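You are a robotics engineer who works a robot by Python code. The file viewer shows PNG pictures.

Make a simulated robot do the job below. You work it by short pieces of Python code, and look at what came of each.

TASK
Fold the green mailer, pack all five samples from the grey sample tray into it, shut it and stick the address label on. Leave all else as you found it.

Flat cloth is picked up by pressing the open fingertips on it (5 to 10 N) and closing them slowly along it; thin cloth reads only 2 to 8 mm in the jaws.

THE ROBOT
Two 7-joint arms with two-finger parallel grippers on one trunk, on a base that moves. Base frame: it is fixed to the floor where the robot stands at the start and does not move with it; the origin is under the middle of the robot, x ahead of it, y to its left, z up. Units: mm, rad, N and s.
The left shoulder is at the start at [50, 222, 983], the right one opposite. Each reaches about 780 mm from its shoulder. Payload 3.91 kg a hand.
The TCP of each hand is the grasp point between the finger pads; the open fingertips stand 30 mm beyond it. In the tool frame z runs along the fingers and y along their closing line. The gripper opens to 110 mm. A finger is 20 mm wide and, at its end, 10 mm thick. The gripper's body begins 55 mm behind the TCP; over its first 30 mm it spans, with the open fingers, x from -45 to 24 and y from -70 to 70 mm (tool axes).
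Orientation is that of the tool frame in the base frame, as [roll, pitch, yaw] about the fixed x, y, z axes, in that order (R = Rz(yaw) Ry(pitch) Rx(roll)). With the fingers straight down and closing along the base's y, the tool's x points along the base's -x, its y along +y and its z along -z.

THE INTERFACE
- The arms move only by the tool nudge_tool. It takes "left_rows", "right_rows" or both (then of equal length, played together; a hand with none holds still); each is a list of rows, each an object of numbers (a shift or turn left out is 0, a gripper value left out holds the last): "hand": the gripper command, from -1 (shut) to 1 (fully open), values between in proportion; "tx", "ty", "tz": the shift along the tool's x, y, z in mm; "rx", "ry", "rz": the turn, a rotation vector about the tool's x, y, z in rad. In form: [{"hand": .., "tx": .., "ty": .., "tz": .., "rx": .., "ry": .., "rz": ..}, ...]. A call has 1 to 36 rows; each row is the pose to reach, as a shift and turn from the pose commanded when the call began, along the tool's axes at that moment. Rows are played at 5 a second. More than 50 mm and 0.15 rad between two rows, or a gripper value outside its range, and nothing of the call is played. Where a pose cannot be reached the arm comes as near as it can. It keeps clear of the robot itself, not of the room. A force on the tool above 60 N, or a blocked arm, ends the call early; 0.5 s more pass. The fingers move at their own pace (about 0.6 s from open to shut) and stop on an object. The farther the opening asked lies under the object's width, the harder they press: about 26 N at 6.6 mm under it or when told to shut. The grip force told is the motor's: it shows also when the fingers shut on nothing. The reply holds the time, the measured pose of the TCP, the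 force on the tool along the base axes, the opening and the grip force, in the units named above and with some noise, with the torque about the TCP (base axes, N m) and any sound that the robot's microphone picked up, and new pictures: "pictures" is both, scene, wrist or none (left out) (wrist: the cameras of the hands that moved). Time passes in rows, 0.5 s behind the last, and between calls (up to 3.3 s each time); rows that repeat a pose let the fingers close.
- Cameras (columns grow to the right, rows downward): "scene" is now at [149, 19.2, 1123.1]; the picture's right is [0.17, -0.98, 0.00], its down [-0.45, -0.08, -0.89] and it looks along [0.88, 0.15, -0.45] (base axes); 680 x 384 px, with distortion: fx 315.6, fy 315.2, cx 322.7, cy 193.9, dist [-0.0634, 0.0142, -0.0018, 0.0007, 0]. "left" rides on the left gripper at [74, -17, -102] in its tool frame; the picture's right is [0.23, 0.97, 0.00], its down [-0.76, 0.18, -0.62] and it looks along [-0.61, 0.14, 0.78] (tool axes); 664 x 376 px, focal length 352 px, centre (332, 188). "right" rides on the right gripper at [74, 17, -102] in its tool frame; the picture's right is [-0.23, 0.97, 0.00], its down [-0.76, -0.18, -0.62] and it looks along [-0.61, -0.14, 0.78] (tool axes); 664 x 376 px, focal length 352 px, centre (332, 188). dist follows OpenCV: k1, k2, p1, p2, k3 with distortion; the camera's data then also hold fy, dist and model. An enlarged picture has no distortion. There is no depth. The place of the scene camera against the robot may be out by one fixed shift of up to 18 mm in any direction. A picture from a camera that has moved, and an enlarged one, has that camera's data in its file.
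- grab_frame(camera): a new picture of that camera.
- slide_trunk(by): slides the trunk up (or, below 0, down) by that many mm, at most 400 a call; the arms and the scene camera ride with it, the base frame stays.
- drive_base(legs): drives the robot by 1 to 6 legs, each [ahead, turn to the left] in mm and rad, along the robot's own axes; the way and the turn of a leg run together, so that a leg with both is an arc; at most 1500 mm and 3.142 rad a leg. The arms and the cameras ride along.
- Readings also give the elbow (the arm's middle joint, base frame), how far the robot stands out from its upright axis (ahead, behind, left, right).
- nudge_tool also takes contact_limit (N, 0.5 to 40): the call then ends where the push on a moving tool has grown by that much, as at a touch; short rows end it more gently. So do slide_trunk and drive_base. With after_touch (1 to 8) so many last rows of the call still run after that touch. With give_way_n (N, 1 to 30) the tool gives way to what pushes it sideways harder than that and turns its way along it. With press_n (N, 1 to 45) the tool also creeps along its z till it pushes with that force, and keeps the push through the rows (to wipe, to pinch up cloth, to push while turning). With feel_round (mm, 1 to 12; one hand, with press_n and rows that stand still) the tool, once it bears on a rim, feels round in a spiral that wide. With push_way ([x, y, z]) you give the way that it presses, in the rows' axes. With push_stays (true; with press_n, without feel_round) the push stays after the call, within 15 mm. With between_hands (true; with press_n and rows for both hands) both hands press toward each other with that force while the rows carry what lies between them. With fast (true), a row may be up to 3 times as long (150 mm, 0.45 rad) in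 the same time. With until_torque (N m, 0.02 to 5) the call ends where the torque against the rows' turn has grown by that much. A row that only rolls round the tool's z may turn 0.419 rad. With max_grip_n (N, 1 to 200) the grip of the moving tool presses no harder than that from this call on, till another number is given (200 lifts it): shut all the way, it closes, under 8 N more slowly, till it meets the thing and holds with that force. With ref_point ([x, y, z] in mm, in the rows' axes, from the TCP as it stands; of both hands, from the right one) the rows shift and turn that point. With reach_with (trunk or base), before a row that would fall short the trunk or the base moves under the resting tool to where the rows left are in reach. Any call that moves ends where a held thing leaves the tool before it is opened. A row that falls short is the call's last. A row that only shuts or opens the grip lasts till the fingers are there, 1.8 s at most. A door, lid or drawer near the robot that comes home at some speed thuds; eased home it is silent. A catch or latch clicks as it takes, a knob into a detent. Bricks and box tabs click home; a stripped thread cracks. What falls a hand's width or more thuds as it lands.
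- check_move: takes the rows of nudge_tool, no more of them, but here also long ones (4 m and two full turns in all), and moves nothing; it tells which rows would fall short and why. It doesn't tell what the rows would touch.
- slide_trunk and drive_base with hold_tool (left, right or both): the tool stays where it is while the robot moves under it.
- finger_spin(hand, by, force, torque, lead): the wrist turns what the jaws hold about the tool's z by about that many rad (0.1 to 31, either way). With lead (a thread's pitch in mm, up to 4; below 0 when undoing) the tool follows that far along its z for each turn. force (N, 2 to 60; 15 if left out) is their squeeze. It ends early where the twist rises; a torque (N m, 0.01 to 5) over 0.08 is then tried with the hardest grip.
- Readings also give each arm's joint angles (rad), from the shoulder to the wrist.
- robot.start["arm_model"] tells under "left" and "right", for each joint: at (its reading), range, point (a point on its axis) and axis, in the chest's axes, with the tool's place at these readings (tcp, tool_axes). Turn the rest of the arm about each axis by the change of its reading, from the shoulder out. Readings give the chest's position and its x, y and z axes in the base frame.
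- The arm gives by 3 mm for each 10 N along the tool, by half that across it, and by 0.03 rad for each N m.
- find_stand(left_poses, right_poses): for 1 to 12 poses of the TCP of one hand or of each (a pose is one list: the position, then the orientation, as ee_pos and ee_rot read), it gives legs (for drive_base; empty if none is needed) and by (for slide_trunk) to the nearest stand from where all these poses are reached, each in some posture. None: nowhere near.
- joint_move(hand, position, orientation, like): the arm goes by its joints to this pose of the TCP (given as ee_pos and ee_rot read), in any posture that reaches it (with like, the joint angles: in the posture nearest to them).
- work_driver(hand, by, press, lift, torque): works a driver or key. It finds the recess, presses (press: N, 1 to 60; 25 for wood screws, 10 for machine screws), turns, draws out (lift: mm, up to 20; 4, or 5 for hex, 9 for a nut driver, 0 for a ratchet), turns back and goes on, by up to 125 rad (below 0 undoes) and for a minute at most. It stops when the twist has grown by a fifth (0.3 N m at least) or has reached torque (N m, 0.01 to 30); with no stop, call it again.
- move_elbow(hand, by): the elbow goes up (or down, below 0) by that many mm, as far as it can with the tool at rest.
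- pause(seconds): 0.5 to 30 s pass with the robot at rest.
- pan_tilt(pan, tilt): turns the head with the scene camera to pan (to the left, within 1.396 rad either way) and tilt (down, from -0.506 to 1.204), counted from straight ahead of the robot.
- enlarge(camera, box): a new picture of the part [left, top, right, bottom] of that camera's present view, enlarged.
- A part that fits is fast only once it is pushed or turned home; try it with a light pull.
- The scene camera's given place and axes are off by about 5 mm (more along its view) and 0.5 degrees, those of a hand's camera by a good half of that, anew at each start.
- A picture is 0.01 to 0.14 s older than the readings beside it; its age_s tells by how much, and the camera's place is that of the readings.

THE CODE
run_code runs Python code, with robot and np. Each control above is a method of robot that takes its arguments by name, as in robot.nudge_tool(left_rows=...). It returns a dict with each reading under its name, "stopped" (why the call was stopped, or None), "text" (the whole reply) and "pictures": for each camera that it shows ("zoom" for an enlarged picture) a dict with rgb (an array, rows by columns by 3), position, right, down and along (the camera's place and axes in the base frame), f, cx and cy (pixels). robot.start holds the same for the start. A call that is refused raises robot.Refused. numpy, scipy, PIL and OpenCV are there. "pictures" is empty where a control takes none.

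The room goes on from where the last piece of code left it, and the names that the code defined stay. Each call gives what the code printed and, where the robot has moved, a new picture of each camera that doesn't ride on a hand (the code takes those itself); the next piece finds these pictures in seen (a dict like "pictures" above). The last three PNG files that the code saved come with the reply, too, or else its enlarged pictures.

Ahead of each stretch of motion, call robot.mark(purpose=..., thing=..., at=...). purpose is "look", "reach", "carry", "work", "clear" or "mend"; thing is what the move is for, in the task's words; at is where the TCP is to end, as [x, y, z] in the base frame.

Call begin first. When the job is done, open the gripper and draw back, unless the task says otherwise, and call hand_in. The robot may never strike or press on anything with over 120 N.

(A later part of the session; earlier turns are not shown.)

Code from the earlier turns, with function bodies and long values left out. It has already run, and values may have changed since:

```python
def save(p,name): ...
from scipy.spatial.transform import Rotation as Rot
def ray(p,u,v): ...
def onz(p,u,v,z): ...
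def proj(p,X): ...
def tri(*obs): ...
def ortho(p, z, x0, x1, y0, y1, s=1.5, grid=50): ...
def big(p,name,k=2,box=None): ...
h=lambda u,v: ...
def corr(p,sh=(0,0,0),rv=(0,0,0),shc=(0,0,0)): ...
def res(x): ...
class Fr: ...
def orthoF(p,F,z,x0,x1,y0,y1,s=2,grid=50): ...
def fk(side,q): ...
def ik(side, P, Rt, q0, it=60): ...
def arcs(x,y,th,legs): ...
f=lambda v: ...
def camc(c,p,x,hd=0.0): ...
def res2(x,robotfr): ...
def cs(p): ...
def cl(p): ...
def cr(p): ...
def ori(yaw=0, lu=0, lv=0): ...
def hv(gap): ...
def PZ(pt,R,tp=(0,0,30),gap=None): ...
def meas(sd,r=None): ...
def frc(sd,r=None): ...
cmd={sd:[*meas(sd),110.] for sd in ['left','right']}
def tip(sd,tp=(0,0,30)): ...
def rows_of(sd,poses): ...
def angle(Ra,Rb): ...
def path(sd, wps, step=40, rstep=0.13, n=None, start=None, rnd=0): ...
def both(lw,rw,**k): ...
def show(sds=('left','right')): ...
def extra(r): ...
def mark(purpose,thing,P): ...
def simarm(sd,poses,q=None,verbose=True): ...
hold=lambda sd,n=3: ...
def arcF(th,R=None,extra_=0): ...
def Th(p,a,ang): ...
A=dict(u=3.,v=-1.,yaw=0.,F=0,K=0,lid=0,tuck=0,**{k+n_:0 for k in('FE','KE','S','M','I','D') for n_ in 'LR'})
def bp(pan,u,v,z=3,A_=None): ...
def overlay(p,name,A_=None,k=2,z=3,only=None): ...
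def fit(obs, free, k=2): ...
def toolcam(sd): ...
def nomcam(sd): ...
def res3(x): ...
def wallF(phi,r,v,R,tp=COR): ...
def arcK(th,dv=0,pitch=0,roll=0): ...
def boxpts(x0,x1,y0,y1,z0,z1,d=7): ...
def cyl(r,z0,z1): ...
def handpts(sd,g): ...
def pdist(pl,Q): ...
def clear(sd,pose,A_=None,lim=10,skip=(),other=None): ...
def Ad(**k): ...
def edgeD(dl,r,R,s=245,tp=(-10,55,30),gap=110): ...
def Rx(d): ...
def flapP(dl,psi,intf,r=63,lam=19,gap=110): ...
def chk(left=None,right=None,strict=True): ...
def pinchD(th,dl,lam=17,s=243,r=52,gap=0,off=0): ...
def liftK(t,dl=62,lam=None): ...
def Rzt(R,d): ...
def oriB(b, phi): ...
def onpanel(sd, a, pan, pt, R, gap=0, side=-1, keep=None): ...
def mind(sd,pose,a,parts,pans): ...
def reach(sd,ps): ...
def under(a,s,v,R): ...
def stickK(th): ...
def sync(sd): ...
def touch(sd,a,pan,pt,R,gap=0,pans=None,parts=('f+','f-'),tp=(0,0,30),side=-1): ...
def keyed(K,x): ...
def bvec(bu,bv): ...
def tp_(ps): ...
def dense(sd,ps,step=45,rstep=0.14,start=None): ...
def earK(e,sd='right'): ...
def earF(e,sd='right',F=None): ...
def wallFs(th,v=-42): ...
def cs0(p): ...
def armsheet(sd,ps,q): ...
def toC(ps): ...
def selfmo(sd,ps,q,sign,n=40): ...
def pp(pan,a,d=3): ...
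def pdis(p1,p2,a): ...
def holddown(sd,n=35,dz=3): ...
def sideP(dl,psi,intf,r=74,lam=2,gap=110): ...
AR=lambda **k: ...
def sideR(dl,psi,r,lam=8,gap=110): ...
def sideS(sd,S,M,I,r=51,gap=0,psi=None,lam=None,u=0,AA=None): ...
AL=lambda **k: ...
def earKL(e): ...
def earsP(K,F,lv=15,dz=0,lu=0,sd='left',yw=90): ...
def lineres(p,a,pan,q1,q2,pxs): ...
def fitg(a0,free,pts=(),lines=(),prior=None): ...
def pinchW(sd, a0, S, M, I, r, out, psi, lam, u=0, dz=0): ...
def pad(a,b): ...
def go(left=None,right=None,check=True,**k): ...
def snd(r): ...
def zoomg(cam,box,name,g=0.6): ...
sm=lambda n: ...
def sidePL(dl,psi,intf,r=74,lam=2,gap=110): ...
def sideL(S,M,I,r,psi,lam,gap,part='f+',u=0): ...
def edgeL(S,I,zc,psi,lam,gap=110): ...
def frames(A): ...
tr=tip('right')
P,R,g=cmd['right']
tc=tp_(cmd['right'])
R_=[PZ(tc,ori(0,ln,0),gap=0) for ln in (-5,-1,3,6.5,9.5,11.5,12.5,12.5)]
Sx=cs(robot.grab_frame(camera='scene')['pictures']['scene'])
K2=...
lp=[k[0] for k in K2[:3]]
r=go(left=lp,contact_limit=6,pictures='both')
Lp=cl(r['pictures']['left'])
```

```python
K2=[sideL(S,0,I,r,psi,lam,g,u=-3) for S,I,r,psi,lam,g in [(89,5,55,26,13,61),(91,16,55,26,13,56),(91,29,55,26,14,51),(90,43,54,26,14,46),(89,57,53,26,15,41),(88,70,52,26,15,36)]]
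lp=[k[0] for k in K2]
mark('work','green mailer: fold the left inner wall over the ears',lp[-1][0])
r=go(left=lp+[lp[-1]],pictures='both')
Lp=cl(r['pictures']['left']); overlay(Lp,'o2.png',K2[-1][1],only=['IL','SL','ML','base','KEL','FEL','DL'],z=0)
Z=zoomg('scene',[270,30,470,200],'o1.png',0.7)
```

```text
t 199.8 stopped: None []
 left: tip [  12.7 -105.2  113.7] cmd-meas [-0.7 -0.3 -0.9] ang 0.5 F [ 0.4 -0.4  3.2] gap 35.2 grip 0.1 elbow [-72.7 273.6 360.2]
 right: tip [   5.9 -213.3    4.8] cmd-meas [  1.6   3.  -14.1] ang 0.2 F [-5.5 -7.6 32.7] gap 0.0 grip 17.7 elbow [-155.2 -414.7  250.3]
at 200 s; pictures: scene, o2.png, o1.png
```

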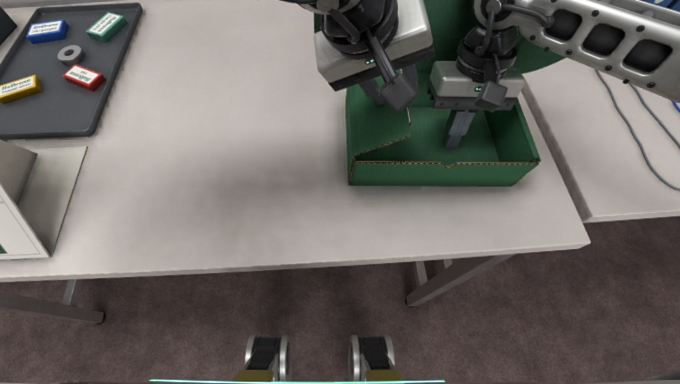

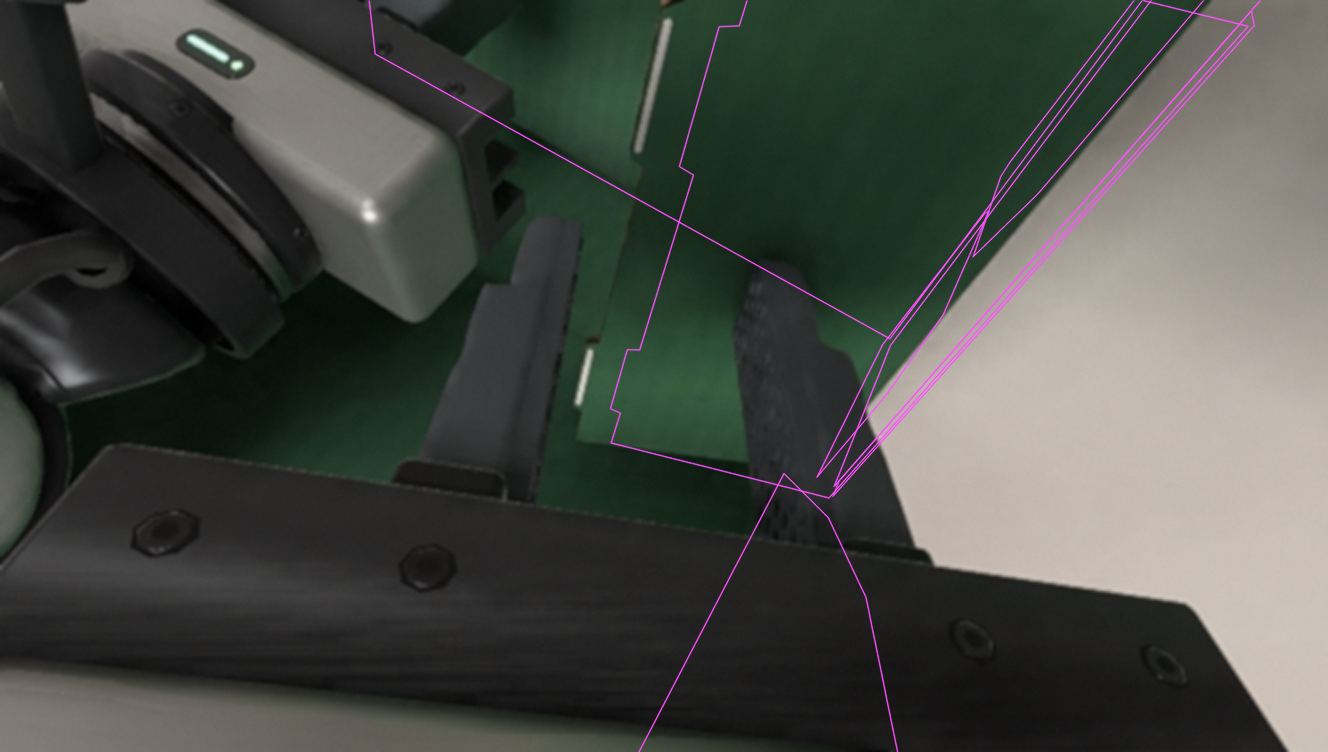

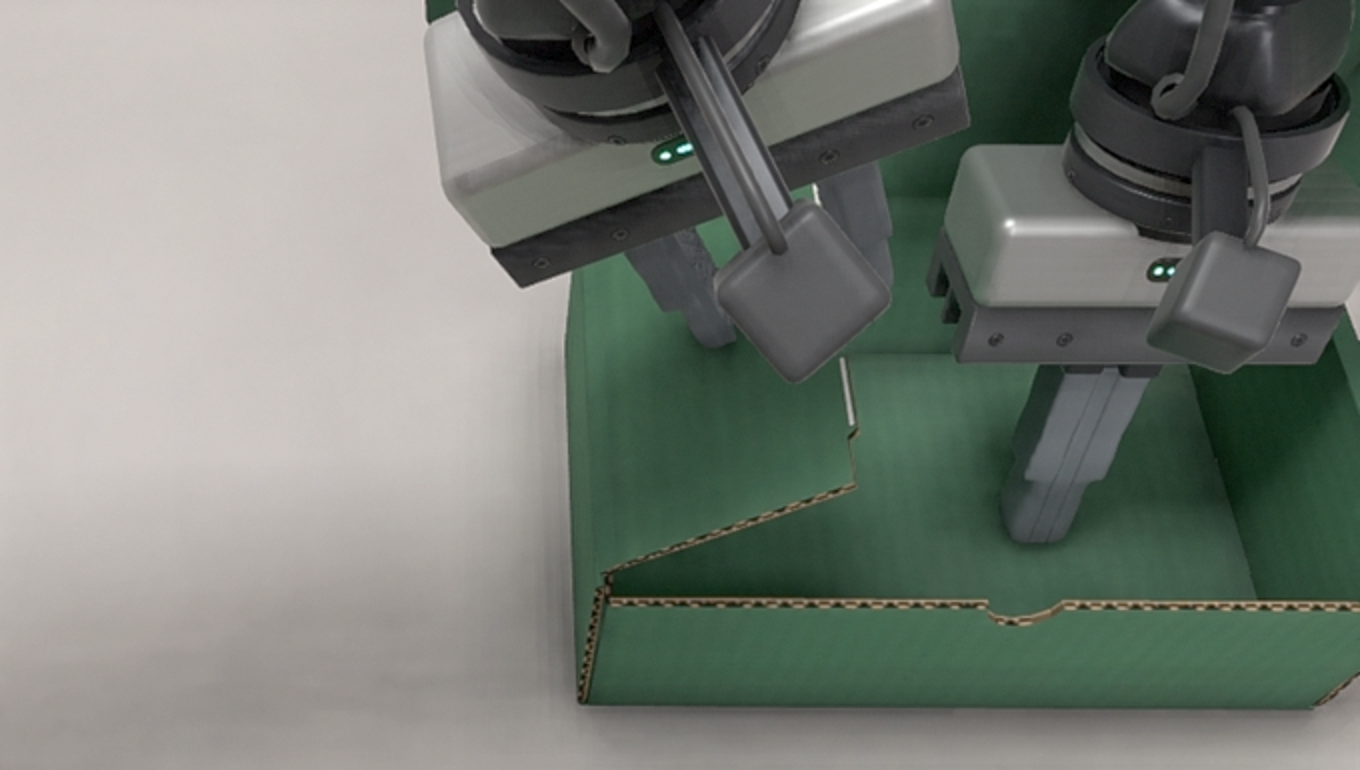

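```python
A.update(SL=93,IL=60)
C=fitg(A,['u','SL','IL'],pts=[(Lp,'IL',(72.5,275.5,0),(577,440)),(Lp,'IL',(55,278.5,0),(574,408)),(Lp,'IL',(28,278.5,0),(587,342)),(Lp,'IL',(-28,278.5,0),(634,157)),(Lp,'IL',(-55,278.5,0),(662,10))],lines=[(Lp,'SL',(-76,198.5,0),(76,198.5,0),[(1208,0),(867,405)])])
A.update(C); overlay(Lp,'o2.png',only=['IL','SL','ML','base'],z=0)
Ti=np.linalg.inv(frames(A)['IL']); print((Ti@np.r_[tip('left',(0,18,30)),1])[:3],(Ti@np.r_[tip('left',(0,28,30)),1])[:3])
def sideB(S,M,I,r,psi,lam,gap,u=-3):
    # outer finger's pad edge at r; whichever finger is lower touches
    a=Ad(SL=S,ML=M,IL=I); R=Rot.from_euler('z',a['yaw'],degrees=True).as_matrix()@Rx(-psi)@ori(0,-lam,0)
    return touch('left',a,'IL',(u,205+r),R,gap,parts=('f+','f-'),tp=(0,gap/2,30)),a
K3=[sideB(*k) for k in [(92,0,70,44,26,16,32),(91,0,79,44,22,17,22),(90,0,86,43,15,18,13),(90,0,90,43,7,19,13),(90,0,92,43,0,20,13)]]
K4=[pinchW('left',A,S,M,I,55,out,psi,lam,u=uu) for S,M,I,out,psi,lam,uu in [(90,0,93,-30,-5,21,-9),(90,0,94,-12,-7,22,-9),(90,0,95,3,-8,23,-9),(90,0,97,14,-8,24,-8),(90,0,108,12,-5,25,-7),(90,0,120,7,-2,26,-6)]]
K5=[pinchW('left',A,S,M,I,55,out,psi,lam,u=uu) for S,M,I,out,psi,lam,uu in [(90,3,128,3,0,27,-5),(90,13,128,1,0,28,-4),(90,26,125,0,0,29,-3),(90,40,120,0,0,30,-2),(90,50,119,0,0,31,-1),(90,57,123,-3,0,32,0)]]
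q=None
for ps,a in K3+K4+K5:
    q=simarm('left',[ps],q,verbose=False)
    print(round(a['SL']+a['ML']+a['IL']),tp_(ps).round(),round(ps[2]),round(reach('left',ps)),clear('left',ps,a,lim=8,skip=(('f-','IL'),),other=tuple(cmd['right'])))
print(chk(left=dense('left',[k[0] for k in K3+K4+K5]),strict=False))
```

```text
{'u': 14.7, 'SL': 94.6, 'IL': 59.3} res [ 3.2 -0.3  3.3 -1.4  3.6  1.4  1.   0.2  3.1  1.5 -8.4 -1. ]
[ -1.9 249.3  -4.6] [ -1.9 239.3  -4.6]
162 [  12. -103.  107.] 32 397 ['f+-IL 0']
170 [ 12. -99.  99.] 22 400 ['f+-IL 0']
176 [ 12. -94.  92.] 13 410 ['f+-IL -0']
180 [ 12. -95.  88.] 13 427 ['f+-IL 0']
182 [ 12. -95.  85.] 13 442 ['f+-IL 0', 'body-other 19']
183 [ 13. -88.  84.] 27 449 ['f+-IL 0', 'body-other 19']
184 [ 13. -79.  84.] 44 445 ['f+-ML 2', 'f+-IL 2']
185 [ 13. -71.  85.] 59 440 ['f+-ML 4', 'f+-IL 4']
187 [ 14. -66.  84.] 70 434 []
198 [ 15. -66.  72.] 66 426 []
210 [ 16. -66.  59.] 57 419 ['f+-SL 6', 'f+-ML 6', 'f+-IL 6']
221 [ 17. -65.  50.] 47 414 ['f+-KEL 6', 'f+-SL 3', 'f+-ML 3', 'f+-IL 3']
231 [ 18. -63.  43.] 40 413 ['f+-FEL 6', 'f+-KEL 4', 'f+-SL 1', 'f+-ML 1', 'f+-IL 2']
241 [ 19. -60.  37.] 32 411 ['f+-FEL 5', 'f+-KEL 3', 'f+-SL -0', 'f+-ML 0', 'f+-IL 3']
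250 [ 20. -57.  32.] 26 409 ['f+-FEL 5', 'f+-KEL 3', 'f+-SL -0', 'f+-ML 0', 'f+-IL 4']
259 [ 20. -53.  29.] 18 406 ['f+-FEL 5', 'f+-KEL 3', 'f+-SL -0', 'f+-ML 0', 'f+-IL 5']
270 [ 21. -50.  27.] 5 404 ['f+-FEL 2', 'f+-KEL -0', 'f+-SL -0', 'f+-ML -1', 'f+-IL 2', 'f--FEL -0', 'f--KEL 3', 'f--SL 5', 'f--ML 0', 'body-ML 7', 'body-IL 7']
True
at 200 s; pictures: scene, o2.png
```

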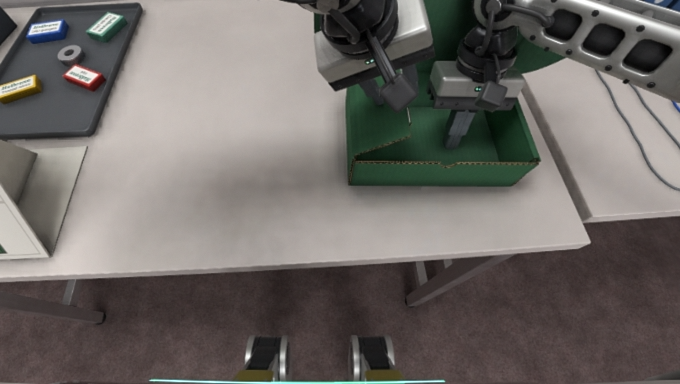

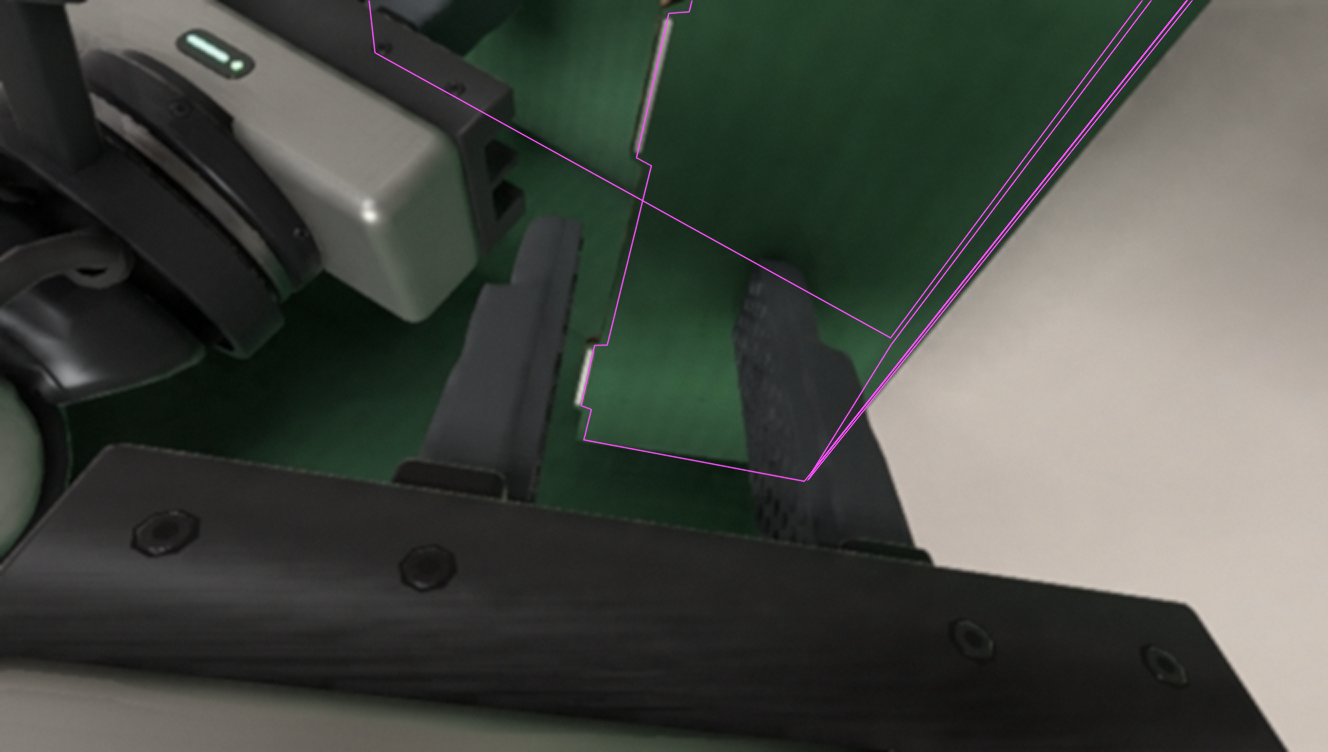

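```python
lp=dense('left',[k[0] for k in K3+K4],rstep=0.148)
mark('work','green mailer: fold the left inner wall down',lp[-1][0])
r=go(left=lp+[lp[-1]],pictures='both')
Lp=cl(r['pictures']['left']); overlay(Lp,'o2.png',K4[-1][1],only=['IL','SL','ML','base','F'],z=0)
Z=zoomg('scene',[270,30,470,200],'o1.png',0.7)
```

```text
t 202.4 stopped: None []
 left: tip [ 14.8 -67.7  79. ] cmd-meas [  1.7   2.3 -19.4] ang 1.7 F [-2.8 -2.3 42.2] gap 56.8 grip 0.5 elbow [-72.2 189.2 389.5]
 right: tip [   5.9 -213.1    4.7] cmd-meas [  1.9   2.9 -14.1] ang 0.6 F [-2.6 -5.8 33.4] gap 0.0 grip 18.8 elbow [-155.2 -414.7  250.3]
at 202 s; pictures: scene, o2.png, o1.png
```

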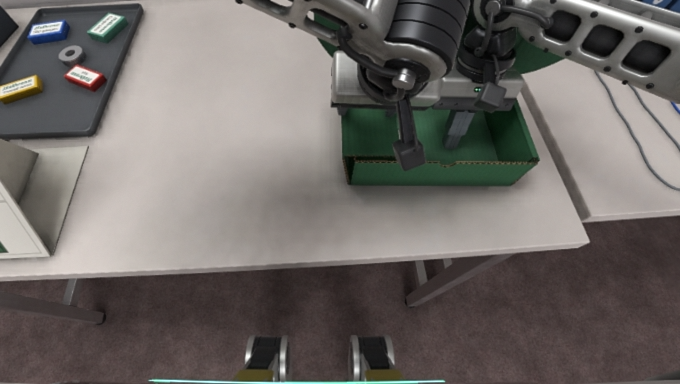

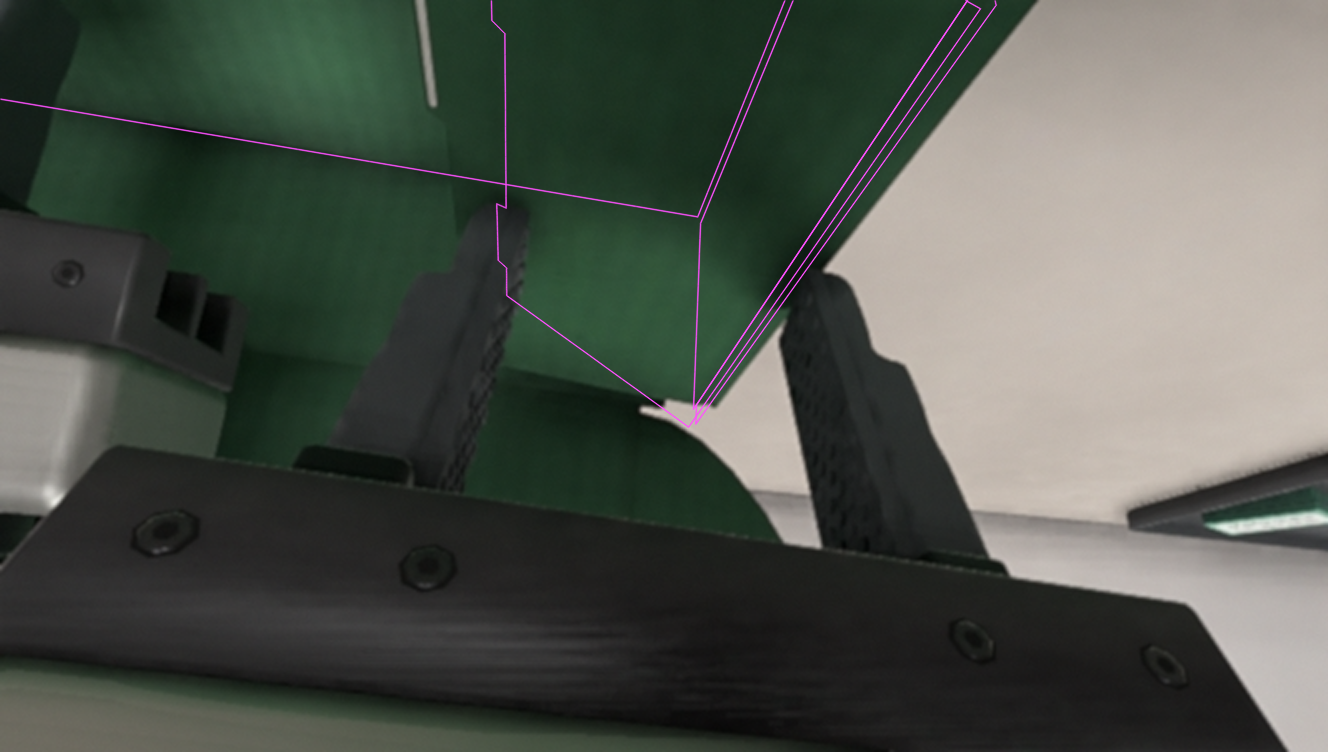

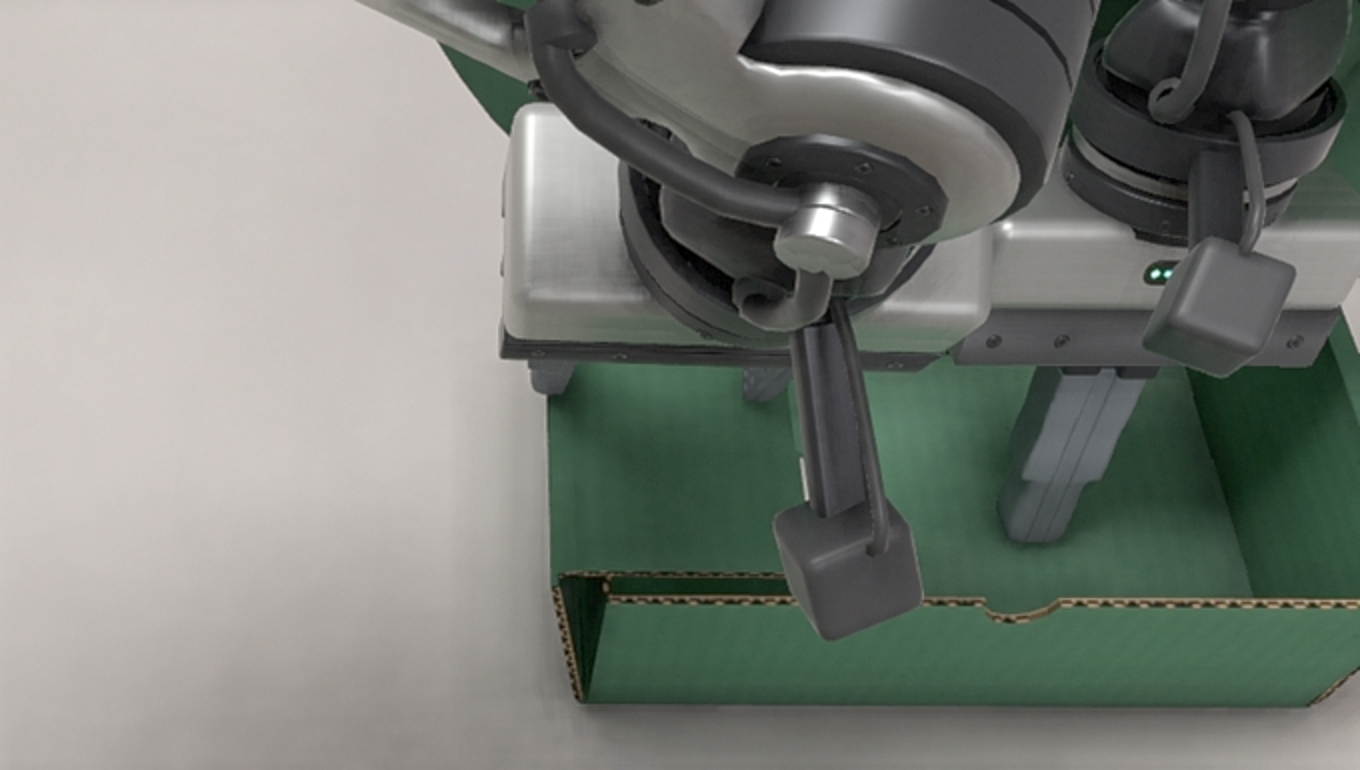

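```python
C=fitg(Ad(SL=80,IL=105),['u','v','SL','IL'],pts=[(Lp,'IL',(-28,278.5,0),(432,108)),(Lp,'IL',(76,205,0),(717,405)),(Lp,'K',(151,122.5,1.5),(665,405)),(Lp,'K',(151,114,1.5),(640,408))],lines=[(Lp,'IL',(-76,205,-1),(76,205,-1),[(1037,0),(825,268)]),(Lp,'base',(76,-100,3),(76,100,3),[(200,142),(440,185)])])
A.update(u=C['u'],v=C['v'],SL=C['SL'],IL=C['IL'])
Ti=np.linalg.inv(frames(A)['IL']); print((Ti@np.r_[tip('left',(0,-28.4,30)),1])[:3],(Ti@np.r_[tip('left',(0,28.4,30)),1])[:3])
t0=tip('left'); vc=t0[1]
Rl=lambda psi,lam: Rx(-psi)@ori(A['yaw'],-lam,0)
lp=[PZ([15.5,vc+1,68],Rl(-2,26),gap=57),PZ([15,vc+0.5,75],Rl(-2,26),gap=57),PZ([15,vc,75.5],Rl(-2,26),gap=51),PZ([15,vc,75.5],Rl(-2,26),gap=45),PZ([15,vc,75.5],Rl(-2,26),gap=39),PZ([15,vc,76],Rl(-2,26),gap=39)]
vi=vc-19.5
lp+=[PZ([15,vi,z],Rl(ps_,26),(0,-g/2,30),g) for z,ps_,g in [(80,-6,39),(81,-10,43),(81,-10,50),(81,-9,57),(81,-8,64),(81,-8,71),(81,-7,76),(81,-7,76)]]
for p in lp[-8::2]: print(tp_(p).round(),clear('left',p,Ad(SL=87,IL=95),lim=8,other=tuple(cmd['right'])))
mark('mend','green mailer: get the outer finger outside the left wall',lp[-1][0])
r=go(left=lp,pictures='both')
Lp=cl(r['pictures']['left']); overlay(Lp,'o2.png',Ad(SL=87,IL=95),only=['IL','SL','ML','base','F'],z=0)
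Z=zoomg('scene',[270,30,470,200],'o1.png',0.7)
```

```text
{'u': 12.3, 'v': -175.5, 'SL': 83.7, 'IL': 104.4} res [ 4.6  2.1 -6.  10.  -0.1  0.3 -0.5 -2.7 -2.1  0.7  5.8  6.9]
[  2.5 259.6  -3.4] [  2.7 203.    1.9]
[ 15. -68.  82.] ['f+-SL 4', 'f+-ML 1', 'f+-IL -1', 'f--IL -1']
[ 15. -63.  85.] ['f--IL -1']
[ 15. -55.  85.] ['f--IL -1']
[ 15. -49.  86.] ['f--IL -1']
t 205.6 stopped: None []
 left: tip [ 15.2 -47.9  85.2] cmd-meas [-0.2 -1.7  0.4] ang 0.3 F [-0.8 -0.2  1. ] gap 76.3 grip 0.1 elbow [-77.5 193.5 395.7]
 right: tip [   6.  -213.     4.8] cmd-meas [  1.6   2.8 -14.1] ang 0.2 F [-4.4 -5.7 31.8] gap 0.0 grip 19.0 elbow [-155.2 -414.7  250.3]
at 206 s; pictures: scene, o2.png, o1.png
```

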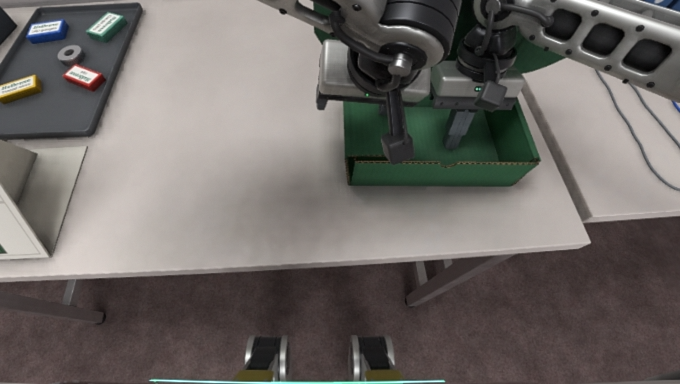

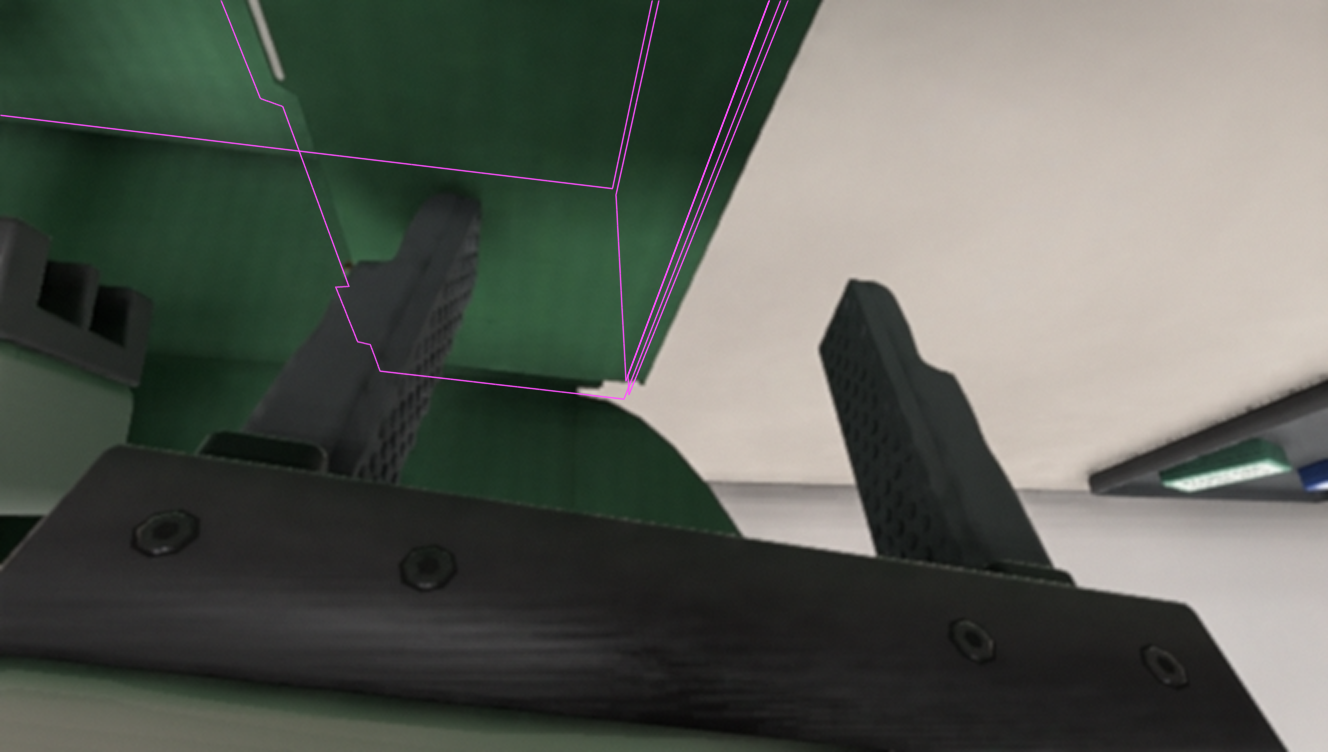

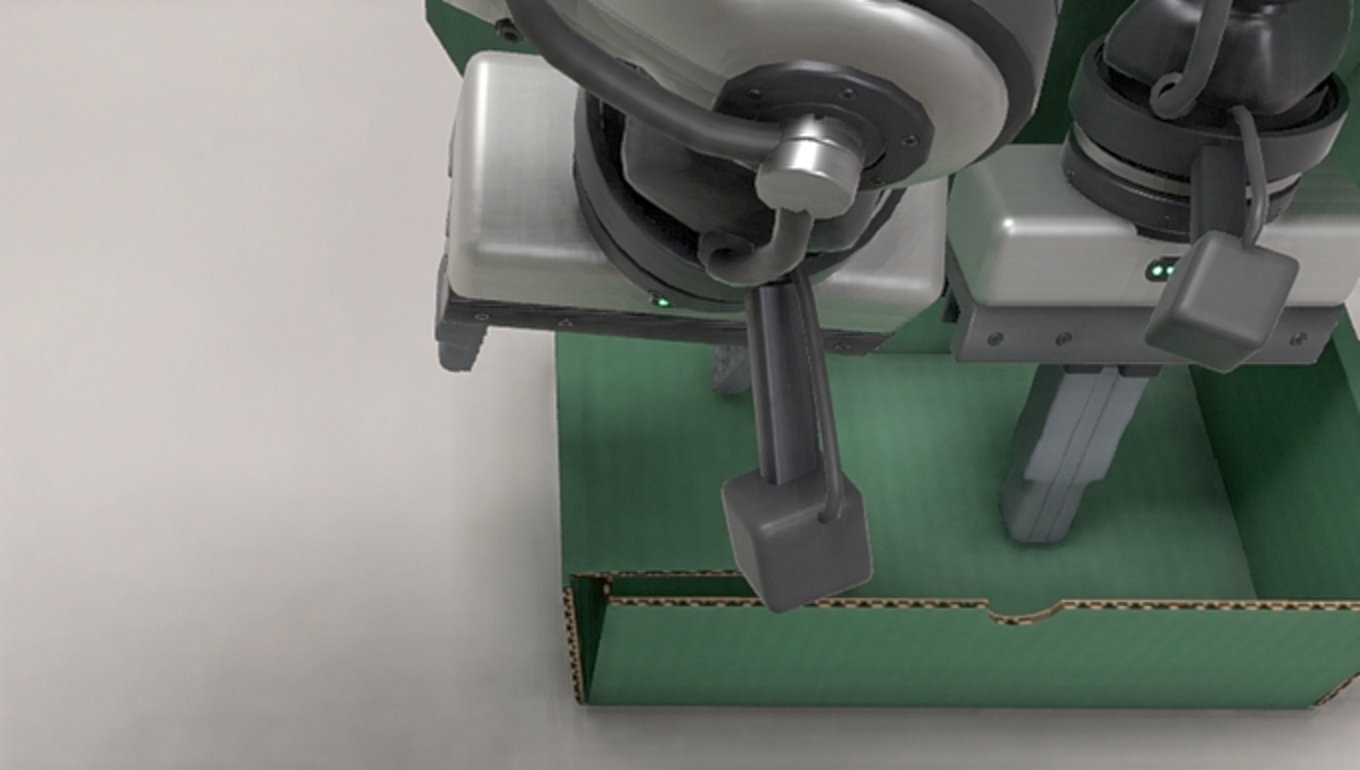

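```python
C=fitg(Ad(SL=84,IL=100),['u','v','SL','IL','K'],pts=[(Lp,'IL',(-28,278.5,0),(279,80)),(Lp,'IL',(27,275.5,0),(350,262)),(Lp,'IL',(76,205,0),(644,384)),(Lp,'K',(151,122.5,1.5),(604,384)),(Lp,'K',(151,114,1.5),(578,391))],lines=[(Lp,'IL',(-76,205,-1),(76,205,-1),[(822,0),(700,258)]),(Lp,'base',(76,-100,3),(76,100,3),[(130,137),(300,153)])])
A.update(u=C['u'],v=C['v'],SL=C['SL'],IL=C['IL'])
Ti=np.linalg.inv(frames(A)['IL']); rr=(Ti@np.r_[tip('left',(8,-38,30)),1])[:3]; print(rr)
sync('left')
K5=[pinchW('left',A,S,M,I,rr[1]-205+dr,out,psi,lam,u=rr[0]+du) for S,M,I,dr,out,psi,lam,du in [(85,0,108,0,24,-5,26,0),(86,0,118,0,15,-3,26.5,0.5),(88,0,127,0,7,-1,27,1),(89,6,130,0,2,0,28,1.5),(90,18,129,0.5,0,0,29,2),(90,34,123,1,0,0,30,2.5),(90,46,119,1.5,0,0,31,3),(90,55,125,2,-2,0,31.5,3)]]
lp=[k[0] for k in K5]
g_=lp[-1][2]; lp[-1]=(lp[-1][0]+[0,-1.3,0],lp[-1][1],0)
for ps,a in K5: print(round(a['SL']+a['ML']+a['IL']),tp_(ps).round(1),round(ps[2]),[c for c in clear('left',ps,a,lim=8,skip=(('f-','IL'),),other=tuple(cmd['right'])) if c[0]!='f'])
mark('work','green mailer: fold the left inner wall down',lp[-1][0])
r=go(left=lp+[lp[-1]]*2,max_grip_n=22,pictures='both'); print(snd(r))
Lp=cl(r['pictures']['left']); overlay(Lp,'o2.png',K5[-1][1],only=['IL','SL','ML','base','F'],z=0)
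Z=zoomg('scene',[300,90,420,200],'o1.png',0.6)
Z=zoomg('right',[480,60,664,230],'o3.png',0.6)
```

```text
{'u': 8.8, 'v': -172.4, 'SL': 86.5, 'IL': 96.8, 'K': 75.2} res [ 1.7 -2.   7.4  5.5 -3.2  5.4 -0.2  2.1  0.1 -2.2 -4.9 -0.7  5.9  3.7]
[ -0.7 248.4   2.6]
193 [ 15.1 -49.6  78.8] 67 []
204 [ 15.6 -54.   69.6] 56 []
215 [ 16.1 -58.4  61.3] 44 []
225 [ 16.5 -60.1  55.1] 36 []
237 [ 16.9 -59.7  48.6] 29 []
247 [ 17.3 -57.3  43.7] 24 []
255 [ 17.8 -55.   40.2] 19 []
270 [ 17.7 -50.6  37.1] 6 []
t 207.7 stopped: None []
 left: tip [ 17.2 -56.2  43.2] cmd-meas [ 0.5  4.  -6.2] ang 0.8 F [-0.3 -2.8 11.5] gap 19.6 grip 19.2 elbow [-69.6 196.5 375.2]
 right: tip [   6.  -213.     4.8] cmd-meas [  1.6   2.8 -14.1] ang 0.2 F [-3.9 -6.1 31.2] gap 0.0 grip 18.7 elbow [-153.6 -413.6  246.4]
[]
at 208 s; pictures: scene, o2.png, o1.png, o3.png
```

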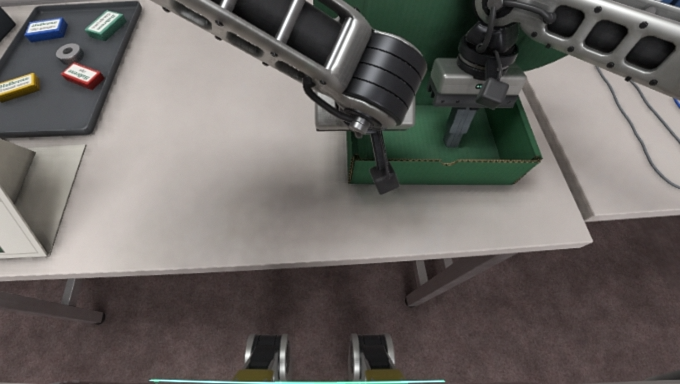

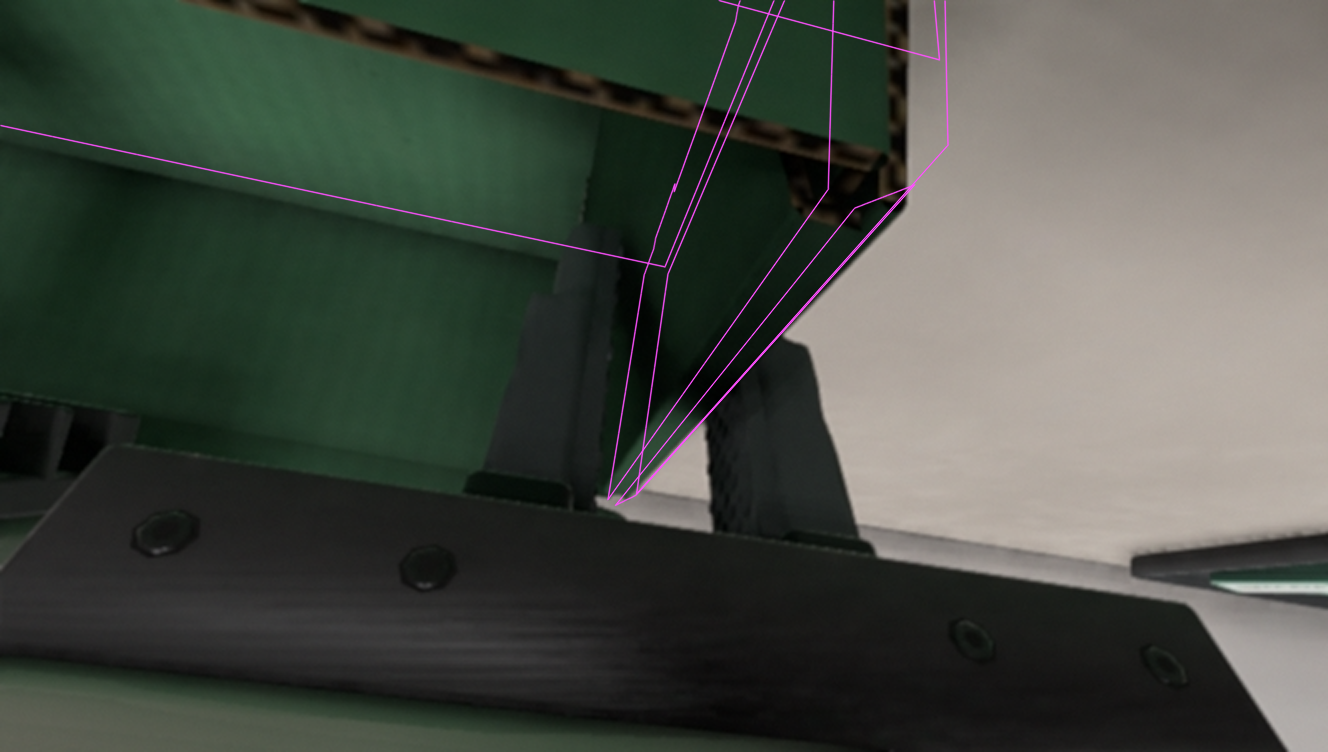

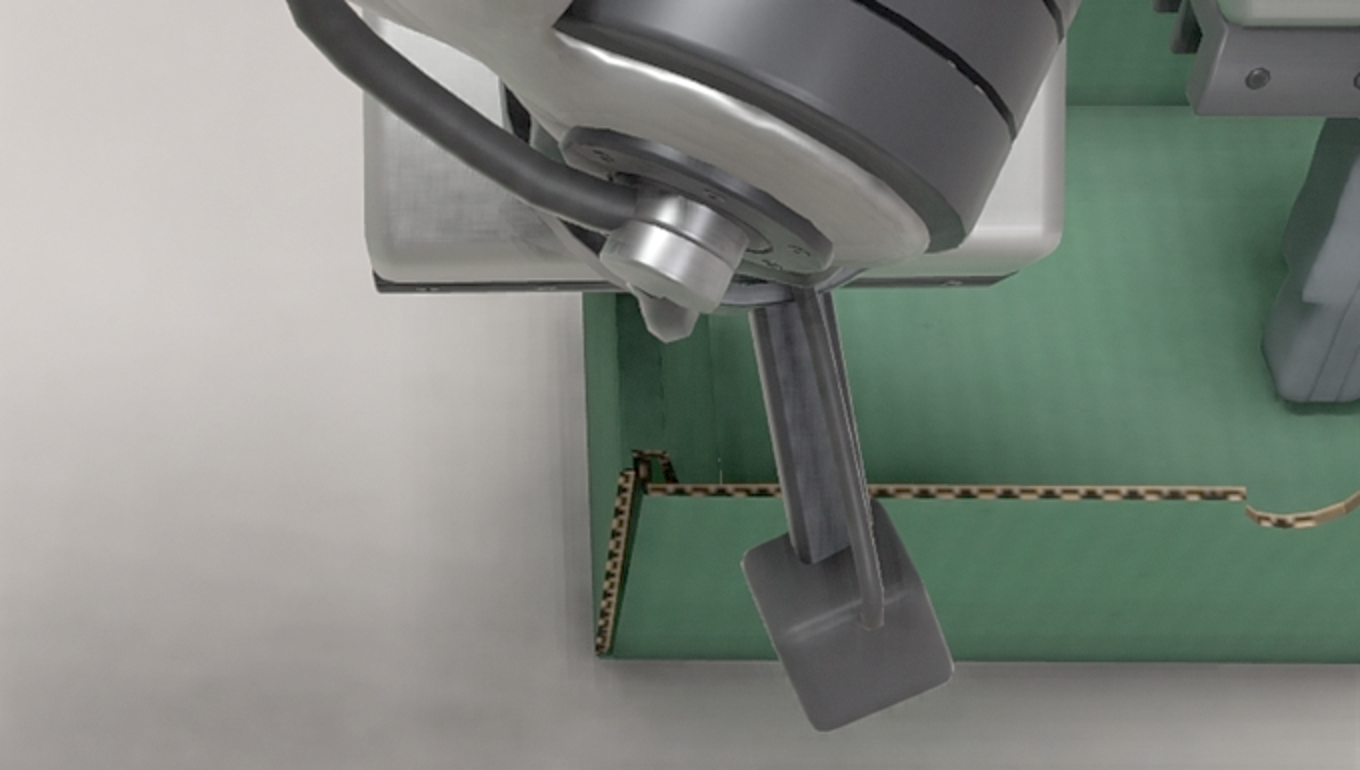

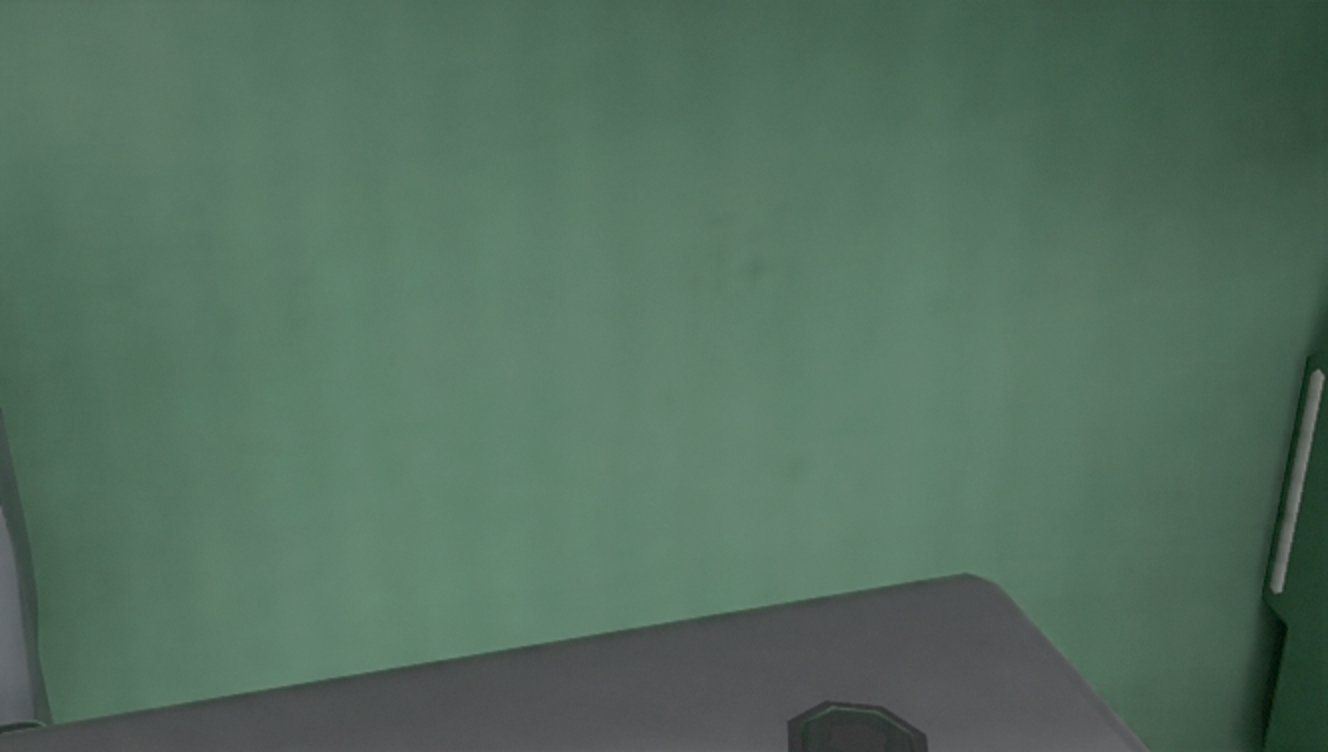

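```python
Z=zoomg('left',[360,50,480,130],'o1.png',0.45)
Zr=zoomg('right',[600,120,664,200],'o2.png',0.5)
Rp=cr(robot.grab_frame(camera='right')['pictures']['right']); big(Rp,'o3.png'); show()
```

```text
left: tip [ 17.2 -56.2  43.2] cmd-meas [ 0.5  4.  -6.2] ang 0.8 F [-0.3 -2.8 11.5] gap 19.6 grip 19.2 elbow [-69.6 196.5 375.2]
 right: tip [   6.  -213.     4.8] cmd-meas [  1.6   2.8 -14.1] ang 0.2 F [-3.9 -6.1 31.2] gap 0.0 grip 18.7 elbow [-153.6 -413.6  246.4]
at 208 s; pictures: o1.png, o2.png, o3.png
```

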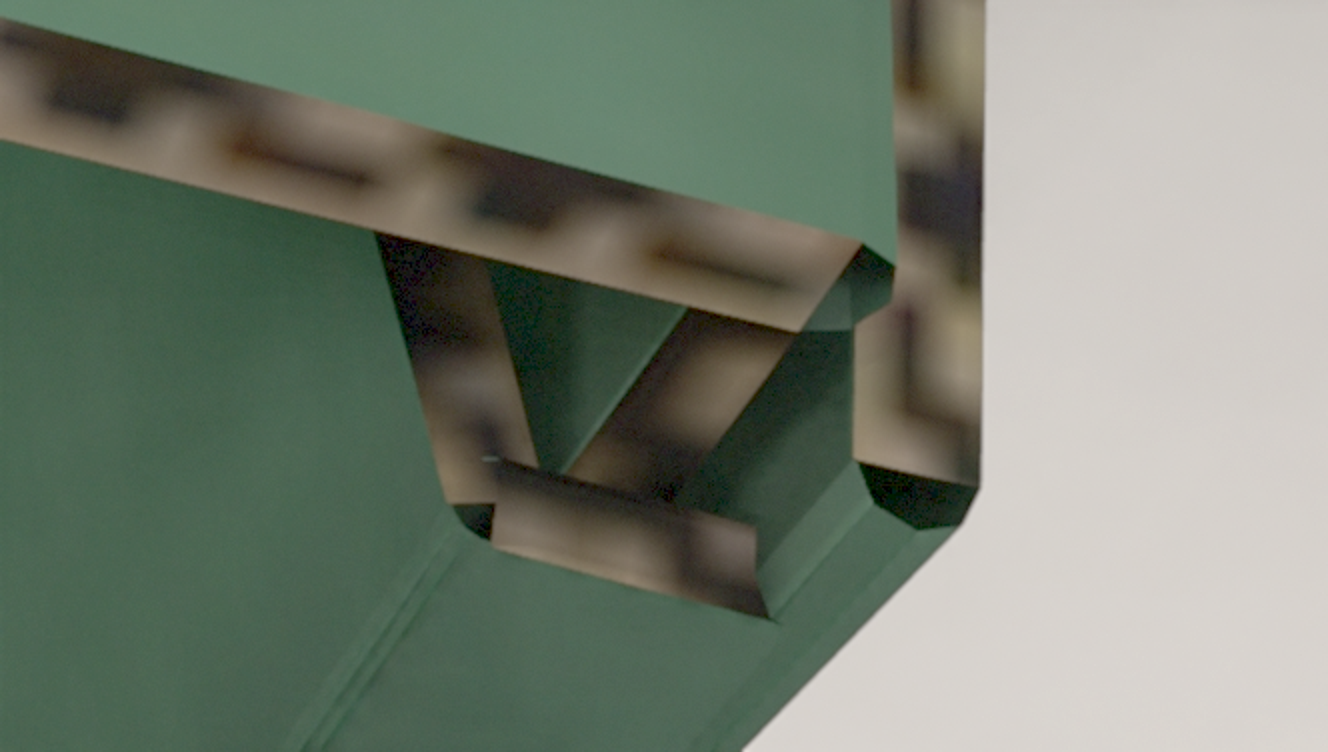

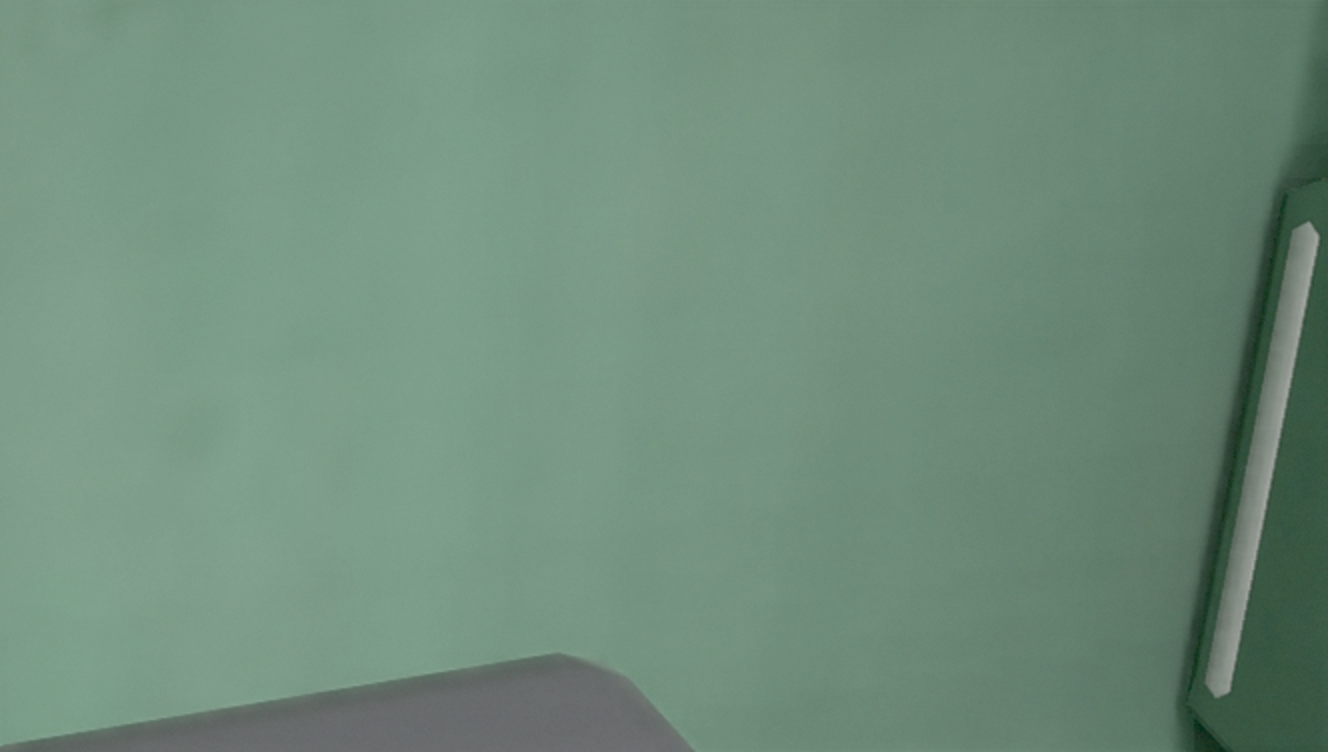

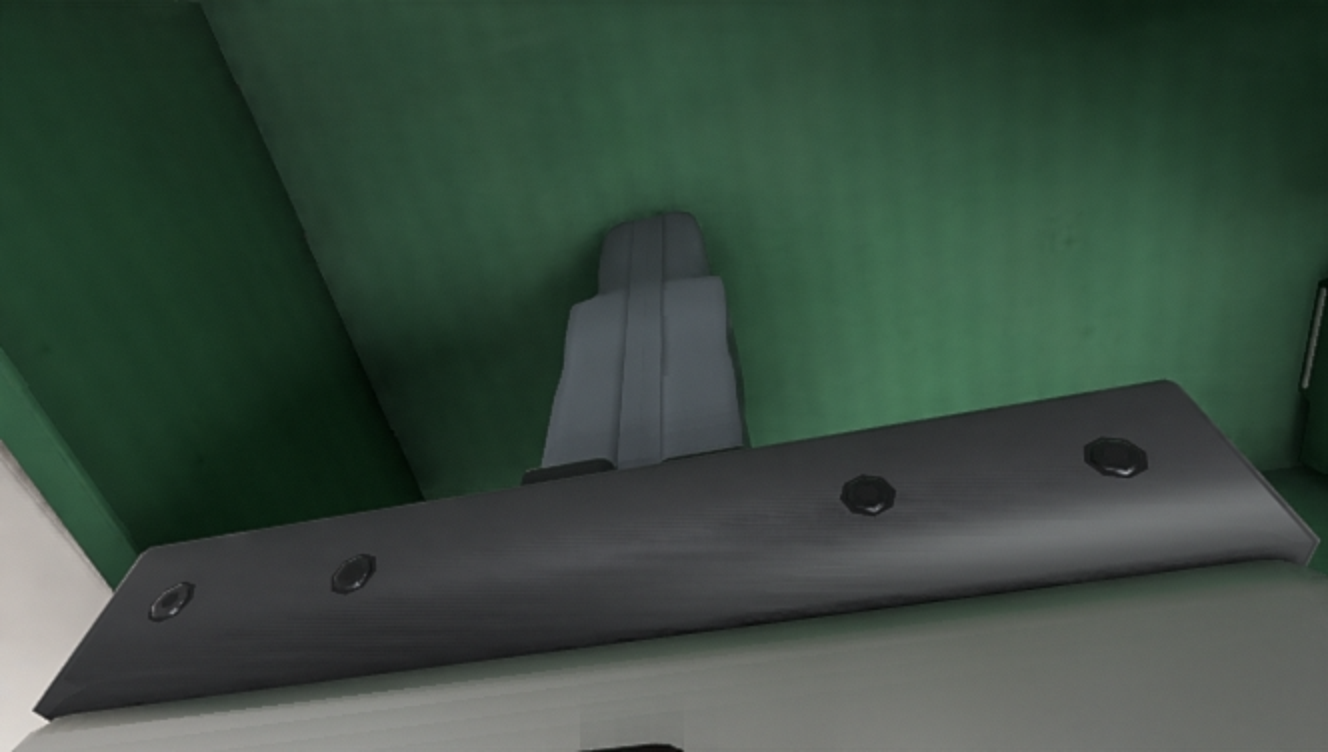

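```python
P,R,g=cmd['left']
lp=[(P+[0,0.5,d],R,0) for d in (5,8,10,10,10)]
mark('work','green mailer: press the left inner wall against the ears',lp[-1][0])
r=go(left=lp,max_grip_n=200,pictures='wrist'); print(snd(r))
Z=zoomg('left',[340,50,480,140],'o1.png',0.45)
Lp=cl(r['pictures']['left']); big(Lp,'o2.png')
```

```text
t 208.9 stopped: None []
 left: tip [ 15.7 -50.   46.1] cmd-meas [ 2.  -1.5  0.9] ang 0.1 F [-1.2  1.9 -6.5] gap 8.8 grip 26.3 elbow [-69.  197.5 376. ]
 right: tip [   6.  -213.     4.8] cmd-meas [  1.4   2.7 -14.1] ang 0.2 F [-5.4 -5.9 31.6] gap 0.0 grip 18.7 elbow [-153.6 -413.6  246.4]
[]
at 209 s; pictures: scene, o1.png, o2.png
```

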